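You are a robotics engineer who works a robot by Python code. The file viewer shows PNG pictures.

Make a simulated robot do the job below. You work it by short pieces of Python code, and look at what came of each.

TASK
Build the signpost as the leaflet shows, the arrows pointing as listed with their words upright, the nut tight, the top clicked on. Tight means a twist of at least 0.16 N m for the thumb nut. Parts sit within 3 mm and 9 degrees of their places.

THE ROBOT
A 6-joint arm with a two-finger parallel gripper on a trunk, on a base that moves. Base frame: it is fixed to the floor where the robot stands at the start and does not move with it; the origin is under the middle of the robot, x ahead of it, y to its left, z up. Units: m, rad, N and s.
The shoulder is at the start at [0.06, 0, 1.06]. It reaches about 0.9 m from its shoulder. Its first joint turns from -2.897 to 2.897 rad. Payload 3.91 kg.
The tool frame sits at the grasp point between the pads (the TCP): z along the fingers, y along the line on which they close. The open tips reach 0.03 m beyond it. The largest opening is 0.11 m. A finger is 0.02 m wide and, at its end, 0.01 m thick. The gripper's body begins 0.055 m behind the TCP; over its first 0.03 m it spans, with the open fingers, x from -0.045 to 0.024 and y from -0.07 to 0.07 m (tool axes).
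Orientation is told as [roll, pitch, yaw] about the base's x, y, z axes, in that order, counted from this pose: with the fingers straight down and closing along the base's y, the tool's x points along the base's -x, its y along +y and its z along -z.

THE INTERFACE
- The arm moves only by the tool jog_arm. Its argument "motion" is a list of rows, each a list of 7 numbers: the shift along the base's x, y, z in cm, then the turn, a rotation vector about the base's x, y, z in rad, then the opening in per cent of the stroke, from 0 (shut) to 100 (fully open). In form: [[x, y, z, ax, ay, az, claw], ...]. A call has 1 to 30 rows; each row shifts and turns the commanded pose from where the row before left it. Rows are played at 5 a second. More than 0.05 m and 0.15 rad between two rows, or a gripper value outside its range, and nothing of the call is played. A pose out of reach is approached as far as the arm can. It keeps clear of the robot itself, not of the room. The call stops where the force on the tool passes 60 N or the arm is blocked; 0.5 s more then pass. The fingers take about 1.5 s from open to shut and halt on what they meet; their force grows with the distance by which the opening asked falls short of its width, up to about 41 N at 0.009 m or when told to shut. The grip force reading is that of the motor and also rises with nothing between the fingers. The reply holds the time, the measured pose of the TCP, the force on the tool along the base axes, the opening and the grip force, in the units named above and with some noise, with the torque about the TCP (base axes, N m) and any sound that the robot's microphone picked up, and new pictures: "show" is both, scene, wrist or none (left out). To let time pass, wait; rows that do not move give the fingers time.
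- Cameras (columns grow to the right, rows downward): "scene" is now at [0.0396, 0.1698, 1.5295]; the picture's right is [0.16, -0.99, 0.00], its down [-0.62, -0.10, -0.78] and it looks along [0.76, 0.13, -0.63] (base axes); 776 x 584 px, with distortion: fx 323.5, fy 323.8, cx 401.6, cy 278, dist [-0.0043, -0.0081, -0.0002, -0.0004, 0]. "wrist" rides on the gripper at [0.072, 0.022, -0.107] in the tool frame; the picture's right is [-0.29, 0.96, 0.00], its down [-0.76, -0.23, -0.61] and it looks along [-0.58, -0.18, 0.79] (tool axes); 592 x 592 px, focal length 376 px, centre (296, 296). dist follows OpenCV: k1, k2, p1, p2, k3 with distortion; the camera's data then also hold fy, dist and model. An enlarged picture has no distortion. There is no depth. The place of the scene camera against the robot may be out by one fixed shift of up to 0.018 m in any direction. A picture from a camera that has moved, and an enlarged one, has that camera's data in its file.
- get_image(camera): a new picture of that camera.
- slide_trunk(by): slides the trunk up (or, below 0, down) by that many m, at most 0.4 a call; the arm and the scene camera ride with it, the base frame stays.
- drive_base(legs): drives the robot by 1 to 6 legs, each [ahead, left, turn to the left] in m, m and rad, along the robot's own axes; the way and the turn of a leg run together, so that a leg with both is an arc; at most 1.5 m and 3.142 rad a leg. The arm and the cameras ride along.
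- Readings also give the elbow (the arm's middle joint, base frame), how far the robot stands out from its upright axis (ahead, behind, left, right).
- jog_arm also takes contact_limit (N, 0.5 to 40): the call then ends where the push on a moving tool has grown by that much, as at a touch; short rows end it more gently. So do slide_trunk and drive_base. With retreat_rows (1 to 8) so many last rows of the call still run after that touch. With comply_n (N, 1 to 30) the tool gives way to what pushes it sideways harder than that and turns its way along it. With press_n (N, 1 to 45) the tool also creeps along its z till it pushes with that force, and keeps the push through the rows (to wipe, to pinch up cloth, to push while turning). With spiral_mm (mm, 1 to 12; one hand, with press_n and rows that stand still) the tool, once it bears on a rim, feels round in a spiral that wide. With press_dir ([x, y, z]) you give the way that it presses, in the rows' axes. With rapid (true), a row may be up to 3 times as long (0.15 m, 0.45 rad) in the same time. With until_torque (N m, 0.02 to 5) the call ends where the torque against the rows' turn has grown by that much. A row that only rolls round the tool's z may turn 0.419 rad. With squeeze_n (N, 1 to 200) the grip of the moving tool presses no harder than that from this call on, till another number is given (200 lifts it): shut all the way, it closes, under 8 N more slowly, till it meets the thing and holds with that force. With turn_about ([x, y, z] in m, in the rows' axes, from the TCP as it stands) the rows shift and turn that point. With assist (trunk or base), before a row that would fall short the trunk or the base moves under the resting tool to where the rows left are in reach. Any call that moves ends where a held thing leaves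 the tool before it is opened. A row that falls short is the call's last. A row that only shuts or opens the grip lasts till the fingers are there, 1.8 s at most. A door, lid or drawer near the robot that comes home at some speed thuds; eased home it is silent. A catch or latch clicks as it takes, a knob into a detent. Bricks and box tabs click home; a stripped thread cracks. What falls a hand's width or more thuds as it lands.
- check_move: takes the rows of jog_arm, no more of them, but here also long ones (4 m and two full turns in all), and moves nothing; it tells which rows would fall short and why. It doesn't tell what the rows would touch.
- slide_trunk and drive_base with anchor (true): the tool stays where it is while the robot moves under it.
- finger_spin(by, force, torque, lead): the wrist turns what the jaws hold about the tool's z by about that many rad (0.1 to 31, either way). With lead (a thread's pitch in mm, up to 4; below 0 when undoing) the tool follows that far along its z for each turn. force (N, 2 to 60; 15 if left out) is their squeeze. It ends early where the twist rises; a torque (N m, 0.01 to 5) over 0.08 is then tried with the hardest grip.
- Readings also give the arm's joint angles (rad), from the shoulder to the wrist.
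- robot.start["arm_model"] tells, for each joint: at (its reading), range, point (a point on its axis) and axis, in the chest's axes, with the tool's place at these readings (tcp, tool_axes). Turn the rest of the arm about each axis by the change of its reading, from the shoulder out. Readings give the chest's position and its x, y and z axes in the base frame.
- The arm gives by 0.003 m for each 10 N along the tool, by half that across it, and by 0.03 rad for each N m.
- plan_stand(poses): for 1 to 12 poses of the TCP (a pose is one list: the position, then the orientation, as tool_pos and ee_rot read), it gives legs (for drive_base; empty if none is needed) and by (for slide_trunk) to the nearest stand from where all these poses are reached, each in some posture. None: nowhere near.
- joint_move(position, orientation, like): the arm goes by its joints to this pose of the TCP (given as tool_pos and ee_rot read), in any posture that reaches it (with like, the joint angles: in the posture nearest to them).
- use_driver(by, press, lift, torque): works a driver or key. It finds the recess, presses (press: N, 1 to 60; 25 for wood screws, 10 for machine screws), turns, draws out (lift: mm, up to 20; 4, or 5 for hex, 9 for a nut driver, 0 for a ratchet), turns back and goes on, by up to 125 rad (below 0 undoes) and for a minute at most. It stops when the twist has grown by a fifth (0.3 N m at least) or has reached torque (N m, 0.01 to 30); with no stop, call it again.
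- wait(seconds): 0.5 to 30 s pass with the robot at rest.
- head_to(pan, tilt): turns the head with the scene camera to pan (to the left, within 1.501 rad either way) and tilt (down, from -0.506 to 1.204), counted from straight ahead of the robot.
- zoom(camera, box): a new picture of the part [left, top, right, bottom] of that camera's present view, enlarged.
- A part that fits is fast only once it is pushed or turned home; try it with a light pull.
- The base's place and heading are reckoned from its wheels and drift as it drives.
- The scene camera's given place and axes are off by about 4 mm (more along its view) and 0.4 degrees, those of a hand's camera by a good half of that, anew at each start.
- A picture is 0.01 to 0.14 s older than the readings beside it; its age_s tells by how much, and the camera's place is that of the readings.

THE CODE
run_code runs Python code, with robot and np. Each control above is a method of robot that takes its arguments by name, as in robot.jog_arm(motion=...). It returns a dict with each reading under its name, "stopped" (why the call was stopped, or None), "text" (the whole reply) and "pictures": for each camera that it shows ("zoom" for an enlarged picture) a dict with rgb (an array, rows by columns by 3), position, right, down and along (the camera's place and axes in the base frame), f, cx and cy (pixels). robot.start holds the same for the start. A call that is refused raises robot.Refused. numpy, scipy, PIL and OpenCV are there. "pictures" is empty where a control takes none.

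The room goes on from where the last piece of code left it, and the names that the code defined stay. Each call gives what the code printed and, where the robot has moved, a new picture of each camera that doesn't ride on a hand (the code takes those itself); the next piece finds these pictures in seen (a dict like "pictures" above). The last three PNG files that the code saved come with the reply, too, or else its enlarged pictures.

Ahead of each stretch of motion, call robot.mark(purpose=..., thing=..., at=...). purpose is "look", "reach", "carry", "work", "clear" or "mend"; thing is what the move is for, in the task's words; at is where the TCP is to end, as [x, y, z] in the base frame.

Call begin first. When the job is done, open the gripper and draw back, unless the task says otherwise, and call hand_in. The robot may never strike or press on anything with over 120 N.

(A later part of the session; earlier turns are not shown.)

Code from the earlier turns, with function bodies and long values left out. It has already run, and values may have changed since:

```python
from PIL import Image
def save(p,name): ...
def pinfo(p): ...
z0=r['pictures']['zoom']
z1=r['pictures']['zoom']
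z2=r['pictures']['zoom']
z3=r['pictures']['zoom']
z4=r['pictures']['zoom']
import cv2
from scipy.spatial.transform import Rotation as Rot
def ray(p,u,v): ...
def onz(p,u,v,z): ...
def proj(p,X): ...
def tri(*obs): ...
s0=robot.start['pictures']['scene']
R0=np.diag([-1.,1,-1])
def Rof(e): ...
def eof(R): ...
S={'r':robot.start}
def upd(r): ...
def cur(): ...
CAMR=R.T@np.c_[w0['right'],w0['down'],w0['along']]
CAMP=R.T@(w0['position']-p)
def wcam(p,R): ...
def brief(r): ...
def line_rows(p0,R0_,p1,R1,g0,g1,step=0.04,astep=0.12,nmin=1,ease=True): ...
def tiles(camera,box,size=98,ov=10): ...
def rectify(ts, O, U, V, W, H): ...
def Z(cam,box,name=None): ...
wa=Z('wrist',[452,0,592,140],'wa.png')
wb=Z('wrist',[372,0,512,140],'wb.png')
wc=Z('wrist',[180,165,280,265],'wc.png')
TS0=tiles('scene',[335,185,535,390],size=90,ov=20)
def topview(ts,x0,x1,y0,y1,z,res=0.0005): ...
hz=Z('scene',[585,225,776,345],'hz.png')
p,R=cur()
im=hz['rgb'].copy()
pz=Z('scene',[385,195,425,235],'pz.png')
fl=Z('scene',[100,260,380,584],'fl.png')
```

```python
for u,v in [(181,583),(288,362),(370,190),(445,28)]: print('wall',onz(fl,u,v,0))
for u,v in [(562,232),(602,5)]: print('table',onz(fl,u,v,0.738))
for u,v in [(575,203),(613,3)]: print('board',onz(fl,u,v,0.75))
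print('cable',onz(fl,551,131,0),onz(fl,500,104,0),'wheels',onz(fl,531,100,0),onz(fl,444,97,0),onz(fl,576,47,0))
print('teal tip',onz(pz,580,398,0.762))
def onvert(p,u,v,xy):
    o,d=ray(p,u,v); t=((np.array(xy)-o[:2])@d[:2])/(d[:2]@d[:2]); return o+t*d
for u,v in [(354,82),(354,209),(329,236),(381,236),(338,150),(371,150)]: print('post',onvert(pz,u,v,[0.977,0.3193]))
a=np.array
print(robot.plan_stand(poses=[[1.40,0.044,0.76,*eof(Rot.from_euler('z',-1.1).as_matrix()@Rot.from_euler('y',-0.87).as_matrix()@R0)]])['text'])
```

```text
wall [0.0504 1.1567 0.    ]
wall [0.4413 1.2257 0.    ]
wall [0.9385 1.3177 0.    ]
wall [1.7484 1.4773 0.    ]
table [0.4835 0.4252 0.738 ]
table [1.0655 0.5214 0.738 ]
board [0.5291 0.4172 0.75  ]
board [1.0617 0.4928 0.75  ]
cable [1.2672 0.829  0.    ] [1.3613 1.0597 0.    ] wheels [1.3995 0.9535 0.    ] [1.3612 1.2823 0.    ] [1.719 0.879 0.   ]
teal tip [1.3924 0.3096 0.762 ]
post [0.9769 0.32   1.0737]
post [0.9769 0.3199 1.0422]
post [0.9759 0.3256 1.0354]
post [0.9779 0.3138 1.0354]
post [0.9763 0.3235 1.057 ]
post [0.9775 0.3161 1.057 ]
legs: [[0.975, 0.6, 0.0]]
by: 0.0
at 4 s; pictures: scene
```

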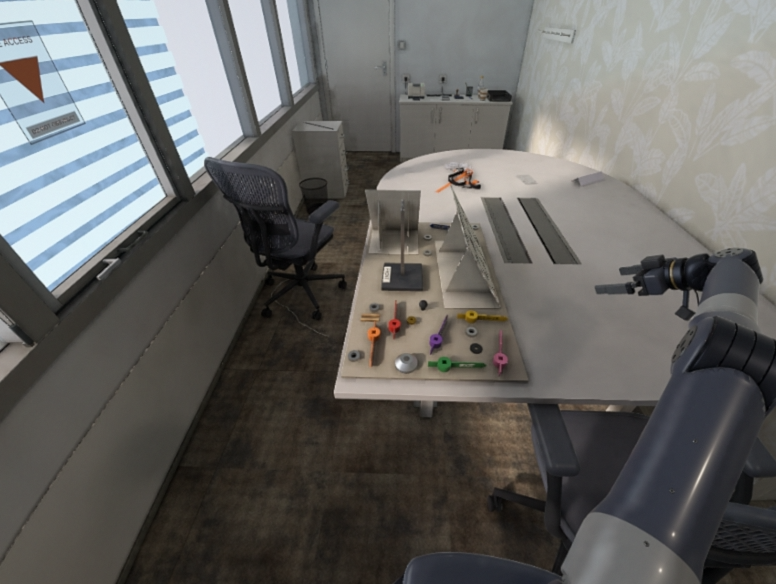

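```python
def Rz(a): return Rot.from_euler('z',a).as_matrix()
def Ry(a): return Rot.from_euler('y',a).as_matrix()
p,R=cur()
pt=np.array([0.40,-0.03,1.16]);Rt=Rz(-1.45)@R0
rows=line_rows(p,R,pt,Rt,100,100,astep=0.14)
t=robot.check_move(motion=rows)['text'];print(len(rows),t)
if 'every row' in t:
    robot.mark(purpose='look',thing='list of directions (second card)',at=pt.tolist())
    r=upd(robot.jog_arm(motion=rows));brief(r)
    r=upd(robot.head_to(pan=1.25,tilt=1.0));brief(r); s1=r['pictures']['scene']; print(pinfo(s1))
```

```text
18 every row is in reach
{'stopped': None, 'clock': 8.4, 'tool_pos': [0.4006, -0.0305, 1.1587], 'ee_rot': [-0.003, -0.005, -1.455], 'ft_force': [-0.3, 0.1, 0.3], 'moment': [0.02, -0.01, 0.01], 'grip_width': 0.1099, 'finger_force': 0.0, 'joint angles': [0.086, 0.113, 0.0, 1.552, -0.003, 1.48, 1.37], 'robot x, y, heading': [-0.001, -0.0044, -0.001], 'chest position': [-0.0002, -0.0002, 1.0604]}
{'stopped': None, 'clock': 10.2, 'tool_pos': [0.4005, -0.0304, 1.1587], 'ee_rot': [-0.003, -0.005, -1.455], 'ft_force': [-0.1, -0.2, 0.0], 'moment': [0.01, 0.0, 0.01], 'grip_width': 0.1099, 'finger_force': 0.0, 'joint angles': [0.086, 0.113, 0.0, 1.552, -0.005, 1.48, 1.37], 'robot x, y, heading': [-0.001, -0.0044, -0.001], 'chest position': [-0.0002, -0.0001, 1.0604]}
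{'position': array([-0.0344,  0.2295,  1.5007]), 'right': array([ 0.949 , -0.3153, -0.0001]), 'down': array([-0.2654, -0.7987, -0.54  ]), 'along': array([ 0.1702,  0.5125, -0.8416]), 'f': 323.5, 'cx': 401.6, 'cy': 278.0, 'fy': 323.8, 'dist': array([-0.0043, -0.0081, -0.0002, -0.0004,  0.    ]), 'model': 'radial', 'age_s': 0.046}
at 10 s; pictures: scene
```

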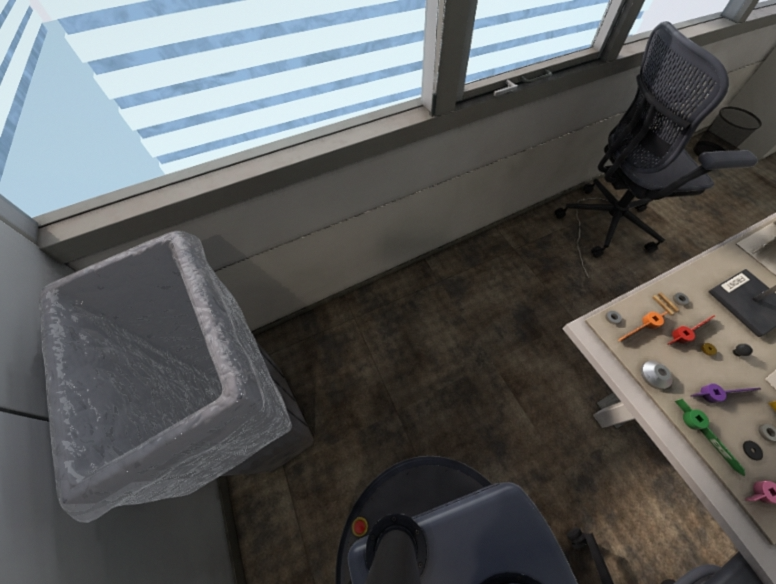

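```python
for n,(u,v,z) in dict(bin_fl=(313,443,0),bin_fl2=(275,468,0),bin_fl3=(262,350,0),bag=(291,425,0.4),bintop=(237,397,0.75),bintop2=(190,236,0.75),bintop3=(65,512,0.75),wall=(255,334,0),wall2=(540,204,0),backwall=(232,520,0),corner=(563,327,0.738),baserim=(420,456,0.2),baserim2=(345,520,0.2),chest=(510,483,1.15),chest2=(560,550,1.15),chest3=(352,545,1.15)).items():
    print(n,onz(s1,u,v,z))
print('chair back top',tri((s0,207,160),(s1,661,23)))
print('chair low',tri((s0,262,262),(s1,601,168)))
print('chair arm',tri((s0,312,221),(s1,703,160)))
print('handle',tri((s0,101,277),(s1,494,93)))
print('corner',tri((s0,335,392),(s1,563,327)))
Z('scene',[300,400,620,584],'a.png')
```

```text
bin_fl [-0.3376  0.486   0.    ]
bin_fl2 [-0.4988  0.4439  0.    ]
bin_fl3 [-0.5007  0.9642  0.    ]
bag [-0.3134  0.4897  0.4   ]
bintop [-0.3314  0.5029  0.75  ]
bintop2 [-0.4409  1.0306  0.75  ]
bintop3 [-0.6652  0.3834  0.75  ]
wall [-0.5259  1.0595  0.    ]
wall2 [1.2985 1.4002 0.    ]
backwall [-0.6736  0.3215  0.    ]
corner [0.4649 0.4224 0.738 ]
baserim [0.0548 0.2915 0.2   ]
baserim2 [-0.2388  0.1956  0.2   ]
chest [0.0606 0.1993 1.15  ]
chest2 [0.0775 0.1423 1.15  ]
chest3 [-0.0878  0.2016  1.15  ]
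chair back top (array([1.554 , 1.4552, 0.941 ]), [0.0016, 0.0016])
chair low (array([1.6293, 1.388 , 0.2202]), [0.0081, 0.0081])
chair arm (array([1.4736, 0.89  , 0.6713]), [0.0022, 0.0022])
handle (array([0.7721, 1.4234, 0.7785]), [0.0, 0.0])
corner (array([0.5469, 0.4574, 0.6221]), [0.0071, 0.0071])
at 10 s; pictures: a.png
```

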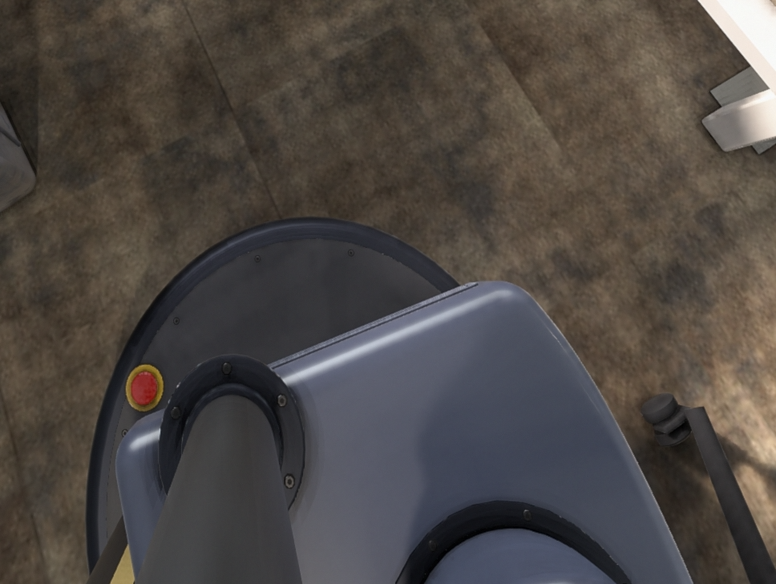

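```python
robot.mark(purpose='look',thing='list of directions (second card)',at=[1.0,0.39,1.16])
r=upd(robot.drive_base(legs=[[0.07,0.43,-0.2]]));brief(r)
```

```text
{'stopped': None, 'clock': 12.9, 'tool_pos': [0.502, 0.308, 1.1583], 'ee_rot': [-0.002, -0.004, -1.663], 'ft_force': [0.3, -0.7, 0.5], 'moment': [-0.04, 0.01, 0.01], 'grip_width': 0.1099, 'finger_force': 0.1, 'joint angles': [0.087, 0.113, 0.0, 1.552, -0.005, 1.48, 1.37], 'robot x, y, heading': [0.1163, 0.4204, -0.206], 'chest position': [0.1174, 0.4203, 1.0604]}
at 13 s; pictures: scene
```

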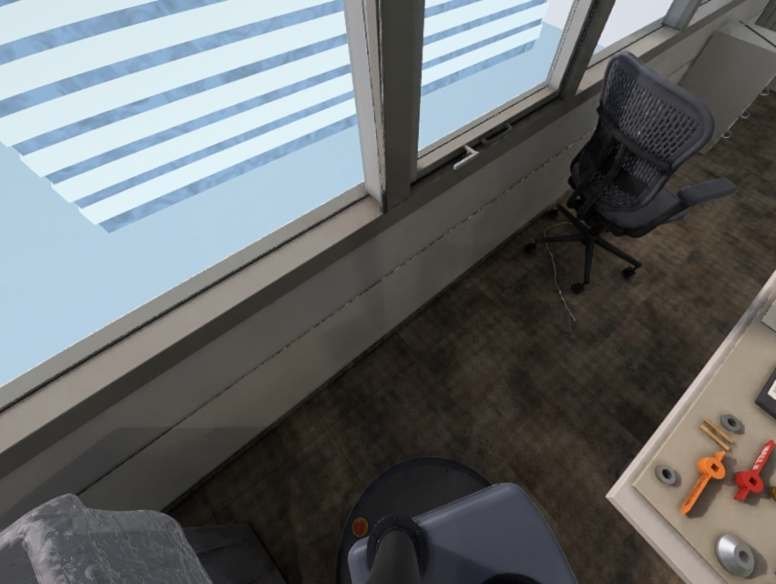

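```python
def leg(a,b):
    dth=b[2]-a[2]; d=np.array(b[:2])-np.array(a[:2])
    c,s=np.cos(a[2]),np.sin(a[2]); d=np.array([c*d[0]+s*d[1],-s*d[0]+c*d[1]])
    if abs(dth)>1e-6:
        Vm=np.array([[np.sin(dth),-(1-np.cos(dth))],[1-np.cos(dth),np.sin(dth)]])/dth
        d=np.linalg.solve(Vm,d)
    return [float(d[0]),float(d[1]),float(dth)]
def base(): return list(S['r']['robot x, y, heading'])
b1=[0.44,0.77,-1.42];b2=[0.94,0.81,-1.42]
legs=[leg(base(),b1),leg(b1,b2)];print(legs)
r=upd(robot.drive_base(legs=legs));brief(r)
r=upd(robot.head_to(pan=0.0,tilt=0.98));s2=r['pictures']['scene'];print(pinfo(s2))
```

```text
[[-0.03346395026887876, 0.5059077449337137, -1.214], [0.03556666444177408, 0.5003349002223273, 0.0]]
{'stopped': None, 'clock': 19.1, 'tool_pos': [0.9686, 0.4101, 1.1593], 'ee_rot': [-0.003, -0.006, -2.861], 'ft_force': [-1.2, -0.1, -0.3], 'moment': [-0.01, 0.02, -0.02], 'grip_width': 0.1099, 'finger_force': 0.0, 'joint angles': [0.086, 0.113, 0.0, 1.552, -0.005, 1.48, 1.37], 'robot x, y, heading': [0.9319, 0.8123, -1.406], 'chest position': [0.9327, 0.8119, 1.0594]}
{'position': array([1.0865, 0.8149, 1.5024]), 'right': array([-0.9867, -0.1627,  0.0004]), 'down': array([-0.1353,  0.819 , -0.5576]), 'along': array([ 0.0904, -0.5502, -0.8301]), 'f': 323.5, 'cx': 401.6, 'cy': 278.0, 'fy': 323.8, 'dist': array([-0.0043, -0.0081, -0.0002, -0.0004,  0.    ]), 'model': 'radial', 'age_s': 0.025}
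at 21 s; pictures: scene
```

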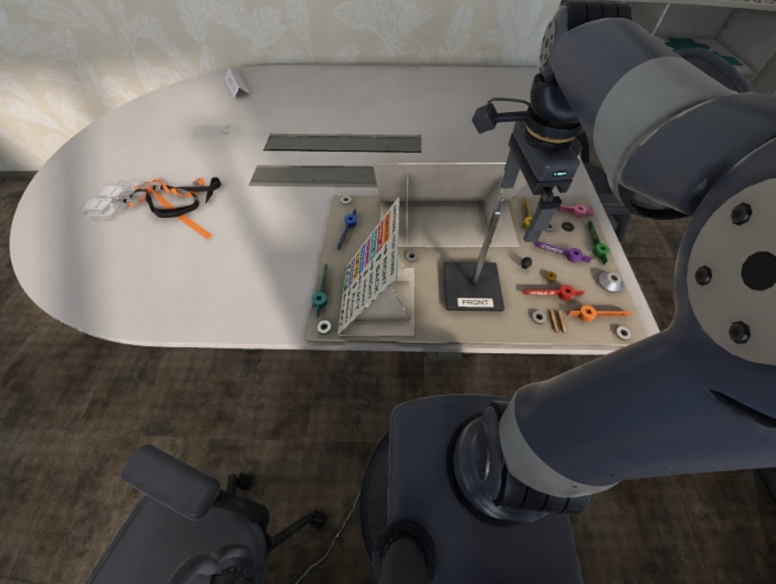

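```python
c1=Z('scene',[300,185,440,350],'c1.png')
c2=Z('scene',[505,185,650,350],'c2.png')
TS2=tiles('scene',[300,185,650,350],size=90,ov=20)
```

```text
at 21 s; pictures: c1.png, c2.png
```

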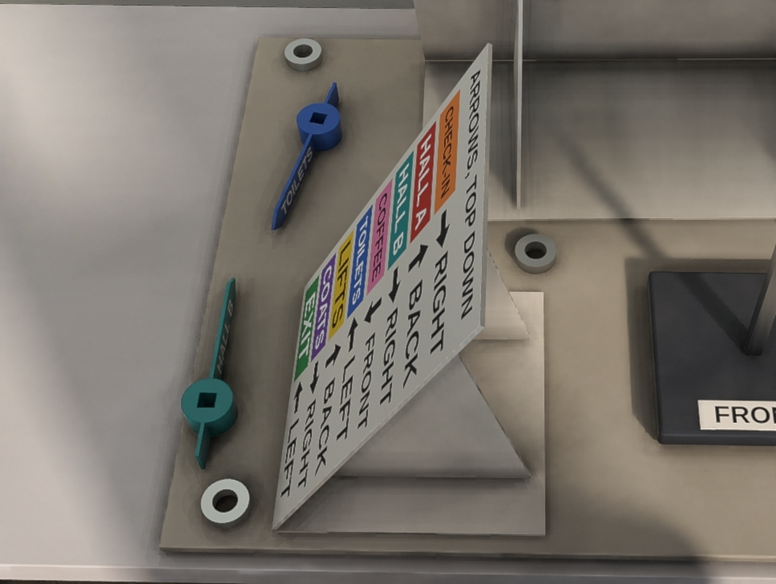

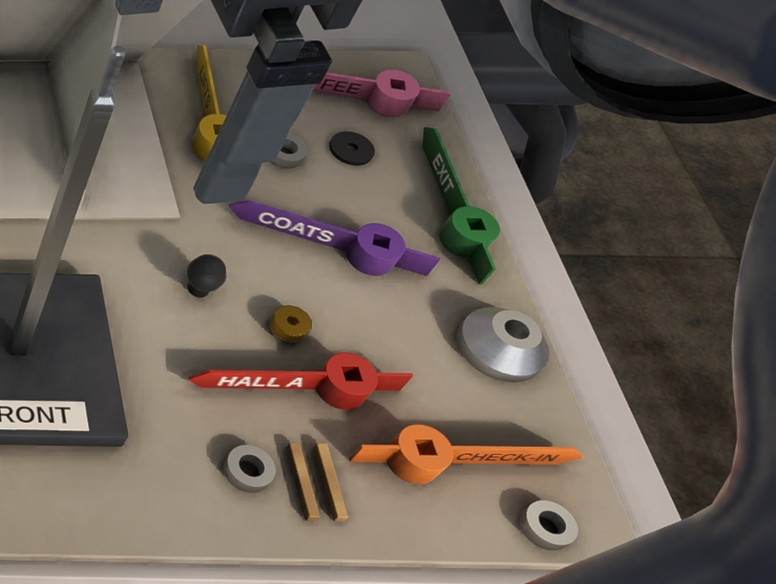

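```python
tz=Z('scene',[300,255,350,320],'tz.png')
im=topview(TS2,0.5,1.5,-0.12,0.62,0.775,res=0.0007)
Image.fromarray(np.rot90(im,1)).save('top2.png')
h2=Z('scene',[460,60,620,250],'h2.png')
for n,(u,v) in dict(teal=(206,400),blue=(318,118)).items(): print(n,onz(c1,u,v,0.775))
for n,(u,v) in dict(tealtip=(234,281),bluetip=(273,226),sp_far=(303,51),sp_mid=(535,250),sp_near=(226,500)).items(): print(n,onz(c1,u,v,0.761))
for n,(u,v) in dict(green=(476,224),purple=(381,242),pink=(397,86),red=(352,374),orange=(426,447),cone=(517,329)).items(): print(n,onz(c2,u,v,0.775))
print('post',onz(c2,19,347,0.772))
```

```text
teal [1.3683 0.4302 0.775 ]
blue [1.3583 0.1399 0.775 ]
tealtip [1.3851 0.3127 0.761 ]
bluetip [1.3696 0.2528 0.761 ]
sp_far [1.3988 0.0457 0.761 ]
sp_mid [1.1513 0.2423 0.761 ]
sp_near [1.3348 0.4994 0.761 ]
green [0.607  0.1353 0.775 ]
purple [0.6866 0.1675 0.775 ]
pink [ 0.6483 -0.0195  0.775 ]
red [0.7251 0.3014 0.775 ]
orange [0.6799 0.3565 0.775 ]
cone [0.5946 0.2386 0.775 ]
post [0.9723 0.3158 0.772 ]
at 21 s; pictures: tz.png, top2.png, h2.png
```

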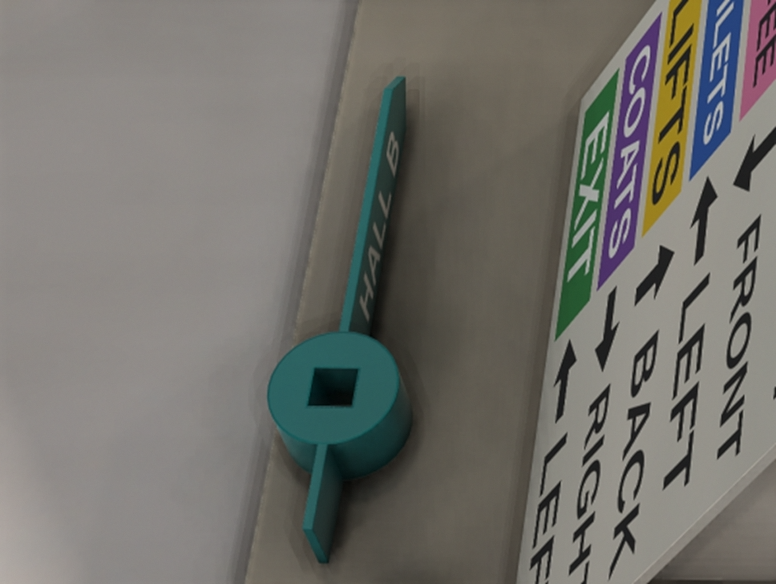

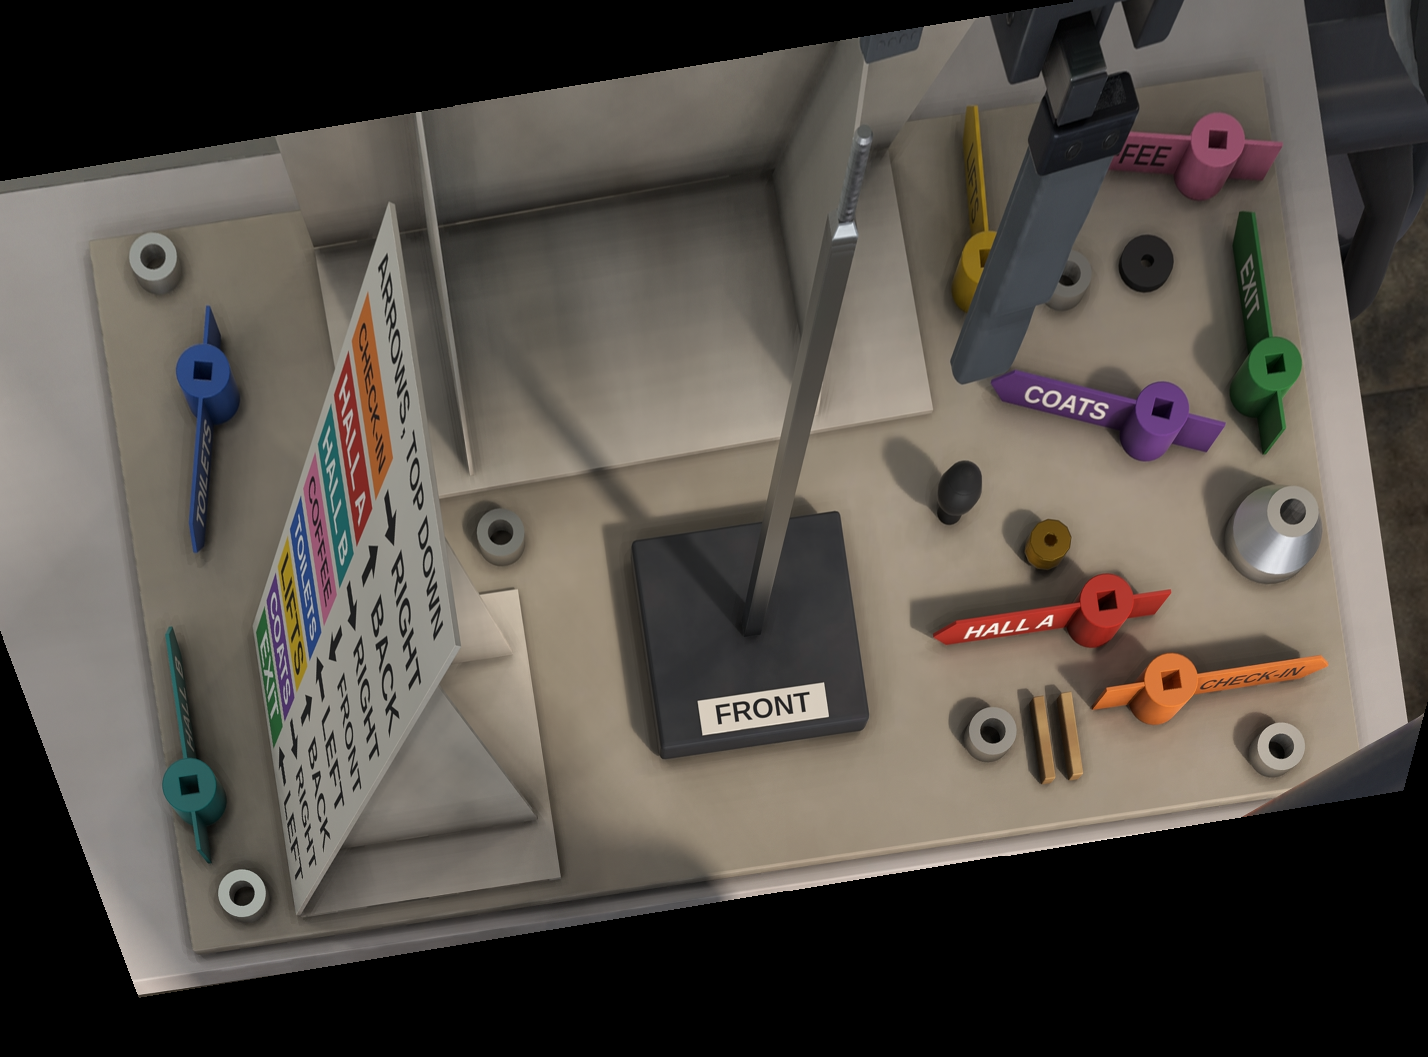

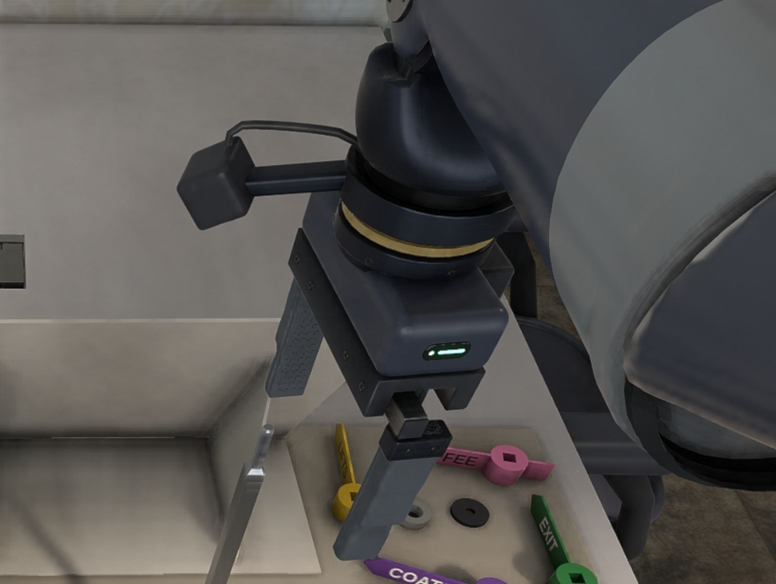

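```python
def Rx(a): return Rot.from_euler('x',a).as_matrix()
def rz(a):
    c,s=np.cos(a),np.sin(a); return np.array([[c,-s,0],[s,c,0],[0,0,1.]])
def ry(a):
    c,s=np.cos(a),np.sin(a); return np.array([[c,0,s],[0,1.,0],[-s,0,c]])
QL=np.array([[-2.862,2.862],[-1.466,2.059],[0.035,2.653],[-2.862,2.862],[-2.007,2.007],[-3.002,3.002]])
def fk(q,B):
    # B=(x,y,heading,chest z)
    Rb=rz(B[2]); sh=np.array([B[0],B[1],B[3]])+Rb@np.array([0.06,0,0])
    R2=Rb@rz(-q[0])@ry(q[1]); el=sh+R2@np.array([-0.03,0,0.364])
    R3=R2@ry(q[2]); wr=el+R3@np.array([0.03,0,0.336])
    R4=R3@rz(q[3]); R6=R4@ry(q[4])@rz(q[5])
    return wr+0.205*R6[:,2],R6,dict(sh=sh,el=el,wr=wr,R3=R3,R4=R4)
def wrap(a): return (a+np.pi)%(2*np.pi)-np.pi
def ik(p,R,B):
    Rb=rz(B[2]); sh=np.array([B[0],B[1],B[3]])+Rb@np.array([0.06,0,0])
    w=Rb.T@(p-0.205*R[:,2]-sh); q1=-np.arctan2(w[1],w[0]); h=np.hypot(w[0],w[1]); D=np.linalg.norm(w)
    L1=np.hypot(.03,.364);L2=np.hypot(.03,.336);a1=np.arctan2(-.03,.364);a2=np.arctan2(.03,.336)
    c=(D*D-L1*L1-L2*L2)/(2*L1*L2)
    if abs(c)>1: return []
    g=np.arccos(c); q3=g+a1-a2
    q2=np.arctan2(h,w[2])-np.arctan2(L2*np.sin(g),L1+L2*np.cos(g))-a1
    M=(Rb@rz(-q1)@ry(q2+q3)).T@R
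    q5=np.arccos(np.clip(M[2,2],-1,1)); q4=np.arctan2(M[1,2],M[0,2]); q6=np.arctan2(M[2,1],-M[2,0])
    return [np.array([q1,q2,q3,q4,q5,q6]),np.array([q1,q2,q3,wrap(q4+np.pi),-q5,wrap(q6+np.pi)])]
def qmargin(q): return float(np.min(np.minimum(q-QL[:,0],QL[:,1]-q)))
def curq(): j=S['r']['joint angles']; return np.array([j[0],j[1],j[3],j[4],j[5],j[6]])
def curB(): r=S['r']; return np.array([r['chest position'][0],r['chest position'][1],r['robot x, y, heading'][2],r['chest position'][2]])
print(fk(curq(),curB())[:2],cur(),ik(*cur(),curB()))
print('chest',[onz(s2,u,v,0.895) for u,v in [(392,405),(450,394),(388,560)]])
print('table edge',[onz(s2,u,v,0.738) for u,v in [(200,342),(600,350)]])
print('list top near',tri((z3,195,47),(c1,482,328)),'far',tri((z3,465,52),(c1,489,44)))
print('list bottom near',onz(c1,274,529,0.75),'far',onz(c1,303,288,0.75),'foot',onz(c1,545,534,0.752),onz(c1,543,293,0.752),'gusset',onz(c1,531,477,0.752),onz(c1,528,338,0.752))
print('leaf top',tri((z4,374,287),(s2,543,163)),tri((z4,300,20),(s2,375,164)))
print('post top',tri((pz,354,82),(c2,119,53)),'foot',tri((z3,377,462),(c2,19,349)))
for n,a_,b_ in [('green',(z2,238,448),(c2,476,224)),('red',(z1,444,225),(c2,352,374)),('orange',(z1,324,273),(c2,426,447)),('cone',(z1,514,428),(c2,517,329)),('sp',(z1,207,407),(c2,552,522)),('sp',(z1,326,124),(c2,251,466)),('nut',(z1,544,200),(c2,292,320)),('washer',(z2,424,366),(c2,352,146)),('knob',(z1,612,112),(c2,207,273)),('boardcorner',(z1,134,530),(s2,641,340))]:
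    print(n,tri(a_,b_))
w2=robot.get_image(camera='wrist')['pictures']['wrist'];save(w2,'w2.png')
```

```text
(array([0.9684, 0.4115, 1.158 ]), array([[ 0.961 ,  0.2764, -0.0052],
       [ 0.2764, -0.961 ,  0.003 ],
       [-0.0042, -0.0043, -1.    ]])) (array([0.9684, 0.4101, 1.1593]), array([[ 0.9609,  0.2769, -0.0047],
       [ 0.2769, -0.9609,  0.0018],
       [-0.004 , -0.003 , -1.    ]])) [array([ 0.0865,  0.1154,  1.5456, -0.0045,  1.4828,  1.3689]), array([ 0.0865,  0.1154,  1.5456,  3.1371, -1.4828, -1.7727])]
chest [array([1.125 , 0.6853, 0.895 ]), array([1.024 , 0.6493, 0.895 ]), array([1.0925, 0.896 , 0.895 ])]
table edge [array([1.639 , 0.5825, 0.738 ]), array([0.648 , 0.4405, 0.738 ])]
list top near (array([1.1496, 0.4923, 1.0187]), [0.0028, 0.0028]) far (array([1.1806, 0.2852, 1.017 ]), [0.0011, 0.0011])
list bottom near [1.2983 0.5109 0.75  ] far [1.3322 0.3029 0.75  ] foot [1.1083 0.4843 0.752 ] [1.1393 0.2776 0.752 ] gusset [1.1246 0.4419 0.752 ] [1.1448 0.3226 0.752 ]
leaf top (array([0.8576, 0.1087, 1.011 ]), [0.0027, 0.0027]) (array([1.2558, 0.1789, 1.0165]), [0.0021, 0.0021])
post top (array([0.974 , 0.3204, 1.0741]), [0.0012, 0.0012]) foot (array([0.9725, 0.3188, 0.7739]), [0.0001, 0.0001])
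green (array([0.6071, 0.1392, 0.776 ]), [0.0026, 0.0026])
red (array([0.7253, 0.3036, 0.7763]), [0.0012, 0.0012])
orange (array([0.6807, 0.3593, 0.7774]), [0.0013, 0.0013])
cone (array([0.5978, 0.2453, 0.7806]), [0.0021, 0.0021])
sp (array([0.5961, 0.3993, 0.7656]), [0.0017, 0.0017])
sp (array([0.8014, 0.3876, 0.7652]), [0.0006, 0.0006])
nut (array([0.7611, 0.2539, 0.7673]), [0.0015, 0.0015])
washer (array([0.6873, 0.0476, 0.7576]), [0.0025, 0.0025])
knob (array([0.8277, 0.2244, 0.7758]), [0.001, 0.001])
boardcorner (array([0.5401, 0.4113, 0.7468]), [0.0118, 0.0118])
at 21 s; pictures: w2.png
```

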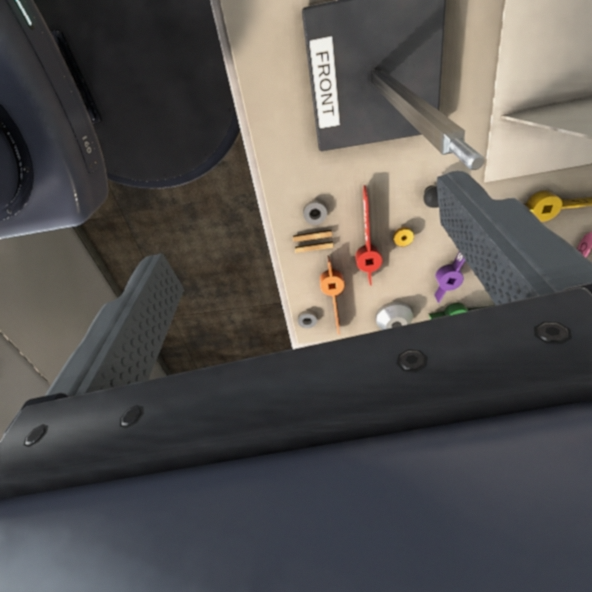

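```python
w2a=Z('wrist',[285,175,425,315],'w2a.png')
w2b=Z('wrist',[400,110,500,210],'w2b.png')
w2c=Z('wrist',[295,0,455,160],'w2c.png')
```

```text
at 21 s; pictures: w2a.png, w2b.png, w2c.png
```

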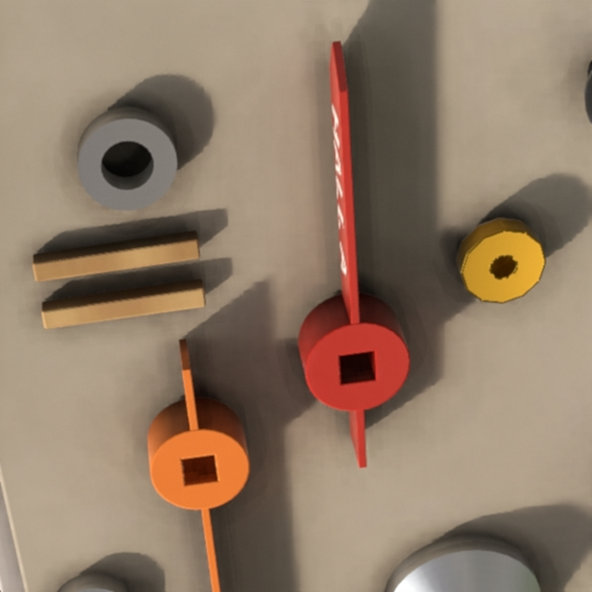

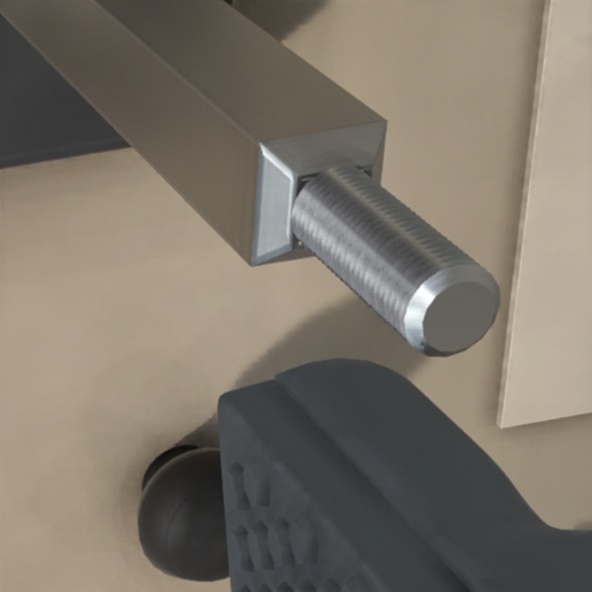

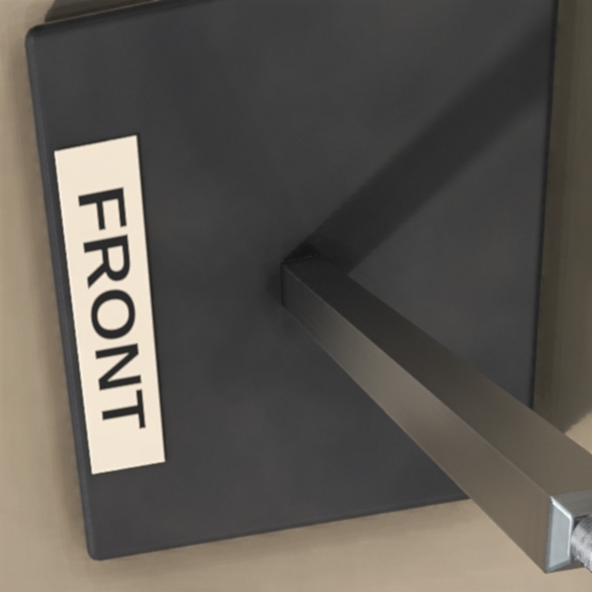

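```python
for n,a_,b_ in [('red',(w2a,357,368),(c2,352,374)),('orange',(w2a,199,470),(c2,426,447)),('sp',(w2a,127,164),(c2,251,466)),('nut',(w2a,504,266),(c2,292,320)),('top',(w2b,459,317),(c2,119,51))]:
    print(n,tri(a_,b_), onz(*a_,0.775),onz(*b_,0.775))
for z in (0.77,0.773,0.776):
    P=[onz(w2c,u,v,z) for u,v in [(281,263),(281,306),(321,257)]];print(z,P,(P[1]+P[2])/2)
for z in (1.03,1.035,1.04):
    P=[onz(w2b,u,v,z) for u,v in [(258,142),(250,265),(387,121)]];print(z,(P[1]+P[2])/2,np.linalg.norm(P[0]-P[1]),np.linalg.norm(P[0]-P[2]),np.degrees(np.arctan2(*(P[0]-P[1])[[1,0]])),np.degrees(np.arctan2(*(P[0]-P[2])[[1,0]])))
for z in (1.07,1.074,1.078): print(onz(w2b,459,317,z))
a_=onz(w2c,55,151,0.773);b_=onz(w2c,92,474,0.773);print('label yaw',np.degrees(np.arctan2(*(a_-b_)[[1,0]])))
print('hole',[onz(w2a,u,v,0.775) for u,v in [(339,354),(373,351),(375,381),(340,385)]])
```

```text
red (array([0.7253, 0.3   , 0.7712]), [0.002, 0.002]) [0.73   0.3016 0.775 ] [0.7251 0.3014 0.775 ]
orange (array([0.6807, 0.3563, 0.7727]), [0.0019, 0.0019]) [0.6847 0.3571 0.775 ] [0.6799 0.3565 0.775 ]
sp (array([0.8026, 0.3857, 0.7613]), [0.0024, 0.0024]) [0.8118 0.3867 0.775 ] [0.8054 0.3927 0.775 ]
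nut (array([0.7618, 0.2499, 0.7622]), [0.0023, 0.0023]) [0.7714 0.2548 0.775 ] [0.765  0.2583 0.775 ]
top (array([0.9752, 0.3149, 1.0678]), [0.0031, 0.0031]) [0.8792 0.1774 0.775 ] [ 0.8949 -0.0247  0.775 ]
0.77 [array([0.9843, 0.3256, 0.77  ]), array([0.9727, 0.3244, 0.77  ]), array([0.9858, 0.3135, 0.77  ])] [0.9792 0.319  0.77  ]
0.773 [array([0.9847, 0.3261, 0.773 ]), array([0.9731, 0.3249, 0.773 ]), array([0.9861, 0.3141, 0.773 ])] [0.9796 0.3195 0.773 ]
0.776 [array([0.9851, 0.3266, 0.776 ]), array([0.9736, 0.3254, 0.776 ]), array([0.9865, 0.3147, 0.776 ])] [0.98  0.32  0.776]
1.03 [0.9783 0.3158 1.03  ] 0.012264260232031742 0.012538022961648843 8.888818720880613 98.27899336992253
1.035 [0.9797 0.3177 1.035 ] 0.01200387254133051 0.012271822898768825 8.88881872088059 98.27899336992235
1.04 [0.9812 0.3197 1.04  ] 0.01174348485062917 0.01200562283588882 8.88881872088065 98.27899336992267
[0.9792 0.3168 1.07  ]
[0.9806 0.3187 1.074 ]
[0.9819 0.3206 1.078 ]
label yaw 8.271167443885213
hole [array([0.7361, 0.3087, 0.775 ]), array([0.7373, 0.2965, 0.775 ]), array([0.7243, 0.2944, 0.775 ]), array([0.7227, 0.307 , 0.775 ])]
at 21 s; pictures: none, as the robot has not moved
```

```python
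from scipy.spatial import cKDTree
A_=np.array
PSI=np.radians(8.3); POST=A_([0.980,0.319]); ZB=0.750; ZP=0.773; ZTOP=1.074
def quad(a,b,c,d,s=0.005):
    a,b,c,d=map(A_,(a,b,c,d));n=int(max(np.linalg.norm(b-a),np.linalg.norm(c-d))/s)+2;m=int(max(np.linalg.norm(d-a),np.linalg.norm(c-b))/s)+2
    u,v=np.meshgrid(np.linspace(0,1,n),np.linspace(0,1,m));u=u.reshape(-1,1);v=v.reshape(-1,1)
    return (a*(1-u)+b*u)*(1-v)+(d*(1-u)+c*u)*v
def boxpts(lo,hi,s=0.005):
    g=[np.linspace(l,h,int((h-l)/s)+2) for l,h in zip(lo,hi)]
    P=np.stack(np.meshgrid(*g,indexing='ij'),-1).reshape(-1,3)
    m=np.any(np.isclose(P,lo)|np.isclose(P,hi),axis=1);return P[m]
def cylpts(r,z0,z1,s=0.005,cap=True):
    out=[]
    for z in np.linspace(z0,z1,int(abs(z1-z0)/s)+2):
        a=np.linspace(0,2*np.pi,int(2*np.pi*r/s)+4,endpoint=False);out.append(np.c_[r*np.cos(a),r*np.sin(a),0*a+z])
    if cap:
        for rr in np.arange(0.002,r,s):
            a=np.linspace(0,2*np.pi,int(2*np.pi*rr/s)+4,endpoint=False)
            for z in (z0,z1): out.append(np.c_[rr*np.cos(a),rr*np.sin(a),0*a+z])
    return np.vstack(out)
print('gussets',[onz(z0,u,v,0.752) for u,v in [(427,322),(556,324),(412,217)]],tri((z4,380,300),(s2,494,186)),tri((z3,260,103),(c1,462,350)))
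ex=A_([np.cos(PSI),np.sin(PSI),0]);ey=A_([-np.sin(PSI),np.cos(PSI),0])
def stand(bn,bf,tf,tn,foot,offs,hh=0.72):
    bn,bf,tf,tn=map(A_,(bn,bf,tf,tn));e=(bf-bn)/np.linalg.norm(bf-bn);out=[quad(bn,bf,tf,tn)]
    for o in offs:
        b=bn+e*o;t=b+(tn-bn)*hh;out.append(quad(b,b+foot,t,t))
    return np.vstack(out)
FIX={'leaflet':stand((0.878,-0.035,0.75),(1.296,0.030,0.75),(1.26,0.179,1.017),(0.843,0.113,1.017),ey*0.18,(0.082,0.34)),
 'list':stand((1.303,0.511,0.75),(1.336,0.303,0.75),(1.185,0.285,1.018),(1.154,0.492,1.018),-ex*0.183,(0.043,0.165)),
 'post':np.vstack([boxpts((-.006,-.006,ZP),(.006,.006,1.04),0.003),cylpts(0.004,1.04,ZTOP,0.003)])@rz(PSI).T+A_([*POST,0]),
 'plate':boxpts((-.07,-.07,ZB),(.07,.07,ZP))@rz(PSI).T+A_([*POST,0])}
HH=0.022;HS=0.010;HC=0.027
SH={'arrow':np.vstack([cylpts(0.019,0,HH,0.004),boxpts((-.045,-.0015,0.001),(0.118,.0015,HH-0.001),0.004)]),'spacer':cylpts(0.017,0,HS,0.004),
    'cone':np.vstack([cylpts(0.031,0,0.01),cylpts(0.024,0.01,0.018),cylpts(0.017,0.018,HC)]),'washer':cylpts(0.018,0,0.003),'nut':cylpts(0.0145,0,0.011),'knob':np.vstack([cylpts(0.009,0,0.01),cylpts(0.0145,0.012,0.038)]),
    'sticks':boxpts((-.014,-.029,0),(.014,.029,0.008))}
d2r=np.radians
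OBJ={'cone':['cone',0.600,0.240,ZB,0],'green':['arrow',0.612,0.136,ZB,d2r(-85.5)],'purple':['arrow',0.6916,0.1685,ZB,d2r(-15)],'pink':['arrow',0.653,-0.0185,ZB,d2r(-4)],
 'red':['arrow',0.730,0.3016,ZB,d2r(7.3)],'orange':['arrow',0.685,0.357,ZB,d2r(188.5)],'yellow':['arrow',0.812,0.063,ZB,d2r(-89)],'teal':['arrow',1.373,0.431,ZB,d2r(-82)],'blue':['arrow',1.363,0.141,ZB,d2r(84.3)],
 'sA':['spacer',0.600,0.399,ZB,0],'sB':['spacer',0.806,0.387,ZB,0],'sC':['spacer',0.745,0.064,ZB,0],'sD':['spacer',1.156,0.243,ZB,0],'sE':['spacer',1.272,0.255,ZB,0],'sF':['spacer',1.404,0.046,ZB,0],'sG':['spacer',1.340,0.500,ZB,0],
 'washer':['washer',0.692,0.047,ZB,0],'nut':['nut',0.766,0.252,ZB,0],'knob':['knob',0.832,0.223,ZB,0],'sticks':['sticks',0.757,0.386,ZB,PSI]}
print(onz(z2,397,267,0.76),onz(z3,498,275,0.76),onz(z3,497,350,0.76))
def objpts(o): return SH[o[0]]@rz(o[4]).T+A_(o[1:4])
class Env:
    def __init__(s,objs,skip=()):
        s.names=[];P=[];I=[]
        for n,p_ in list(FIX.items())+[(n,objpts(o)) for n,o in objs.items()]:
            if n in skip: continue
            P.append(p_);I.append(np.full(len(p_),len(s.names)));s.names.append(n)
        s.P=np.vstack(P);s.I=np.concatenate(I);s.T=cKDTree(s.P)
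    def dist(s,Q,rad=0.,ub=0.06):
        d,i=s.T.query(Q,distance_upper_bound=ub+np.max(rad));d=d-rad;k=np.argmin(d)
        return (float(d[k]),s.names[s.I[i[k]]]) if np.isfinite(d[k]) else (ub,'-')
camc=CAMP-CAMR[:,2]*0.015
HBODY=np.vstack([boxpts((-.024,-.062,-.10),(.024,.062,-.055),0.007),boxpts((-.045,-.03,-.10),(-.024,.03,-.056),0.007),cylpts(0.036,-.14,-.10,0.008,False)])
HCAM=np.vstack([boxpts((-.014,-.014,-.014),(.014,.014,.014),0.007)@CAMR.T+camc,np.linspace([0.03,0.01,-0.12],camc,8)])
def fingers(w):
    f=np.vstack([boxpts((-.01,w/2,0.005),(.01,w/2+0.010,0.03),0.005),boxpts((-.01,w/2,-0.055),(.01,w/2+0.015,0.005),0.007)]);return np.vstack([f,f*A_([1,-1,1])])
FCACHE={}
def clear(env,p,R,w,q=None,B=None):
    k=round(w,3)
    if k not in FCACHE: FCACHE[k]=fingers(k)
    out={}
    for n,P in (('body',HBODY),('cam',HCAM),('fing',FCACHE[k])):
        Q=P@R.T+p;d=env.dist(Q)
        if n!='fing' and Q[:,2].min()-ZB<d[0]: d=(Q[:,2].min()-ZB,'board')
        out[n]=d
    Q=[p-R[:,2]*t for t in (0.16,0.18,0.205)];rad=[0.038,0.04,0.045]
    if q is not None:
        _,_,f=fk(q,B)
        for t in np.linspace(0,0.33,14): Q.append(f['wr']-f['R3'][:,2]*t);rad.append(0.045+0.04*t)
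        for sgn in (-1,1): Q.append(f['wr']+f['R4'][:,1]*sgn*0.025);rad.append(0.045)
        for t in np.linspace(0,1,10): Q.append(f['sh']*t+f['el']*(1-t));rad.append(0.075)
    out['arm']=env.dist(A_(Q),A_(rad))
    return out
def cmin(c):
    k=min(c,key=lambda k:c[k][0]);return c[k][0],k+':'+c[k][1]
def Rgrip(az,th,top):
    R=rz(az)@ry(-th)@R0
    return R@rz(np.pi) if top else R
ORDER=['green','purple','yellow','blue','pink','teal','red','orange']
DIRS=dict(green=0,purple=180,yellow=-90,blue=0,pink=90,teal=180,red=-90,orange=180)
def seat(k): return ZP+HC+k*(HH+HS)
def stage(k):
    o={n:list(v) for n,v in OBJ.items()};o['cone'][1:4]=[*POST,ZP]
    for i in range(k): o[ORDER[i]][1:]=[*POST,seat(i),PSI+d2r(DIRS[ORDER[i]])]
    return o
def basepose(s,off=0.25,cz=1.06):
    # s along the table, from the post; off from the table's edge
    e=A_([*POST,0])+ex*s+ey*(0.175+off);return A_([e[0],e[1],PSI-np.pi/2,cz])
print(basepose(0),curB(),(curB()[:2]-POST)@ey[:2],(curB()[:2]-POST)@ex[:2],[(onz(s2,u,v,0.738)[:2]-POST)@ey[:2] for u,v in [(200,342),(400,347),(600,350)]])
```

```text
gussets [array([0.9307, 0.1574, 0.752 ]), array([ 0.9552, -0.0163,  0.752 ]), array([1.1798, 0.1962, 0.752 ])] (array([0.9569, 0.1002, 0.9298]), [0.0049, 0.0049]) (array([1.1714, 0.4572, 0.9573]), [0.0134, 0.0134])
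[0.7484 0.0634 0.76  ] [1.2793 0.2558 0.76  ] [1.1585 0.2444 0.76  ]
[ 0.9186  0.7395 -1.4259  1.06  ] [ 0.9326  0.8119 -1.406   1.0594] 0.49457974535954113 0.024249649071510535 [np.float64(0.1655732681811045), np.float64(0.16885328607309805), np.float64(0.16811353552016492)]
at 21 s; pictures: none, as the robot has not moved
```

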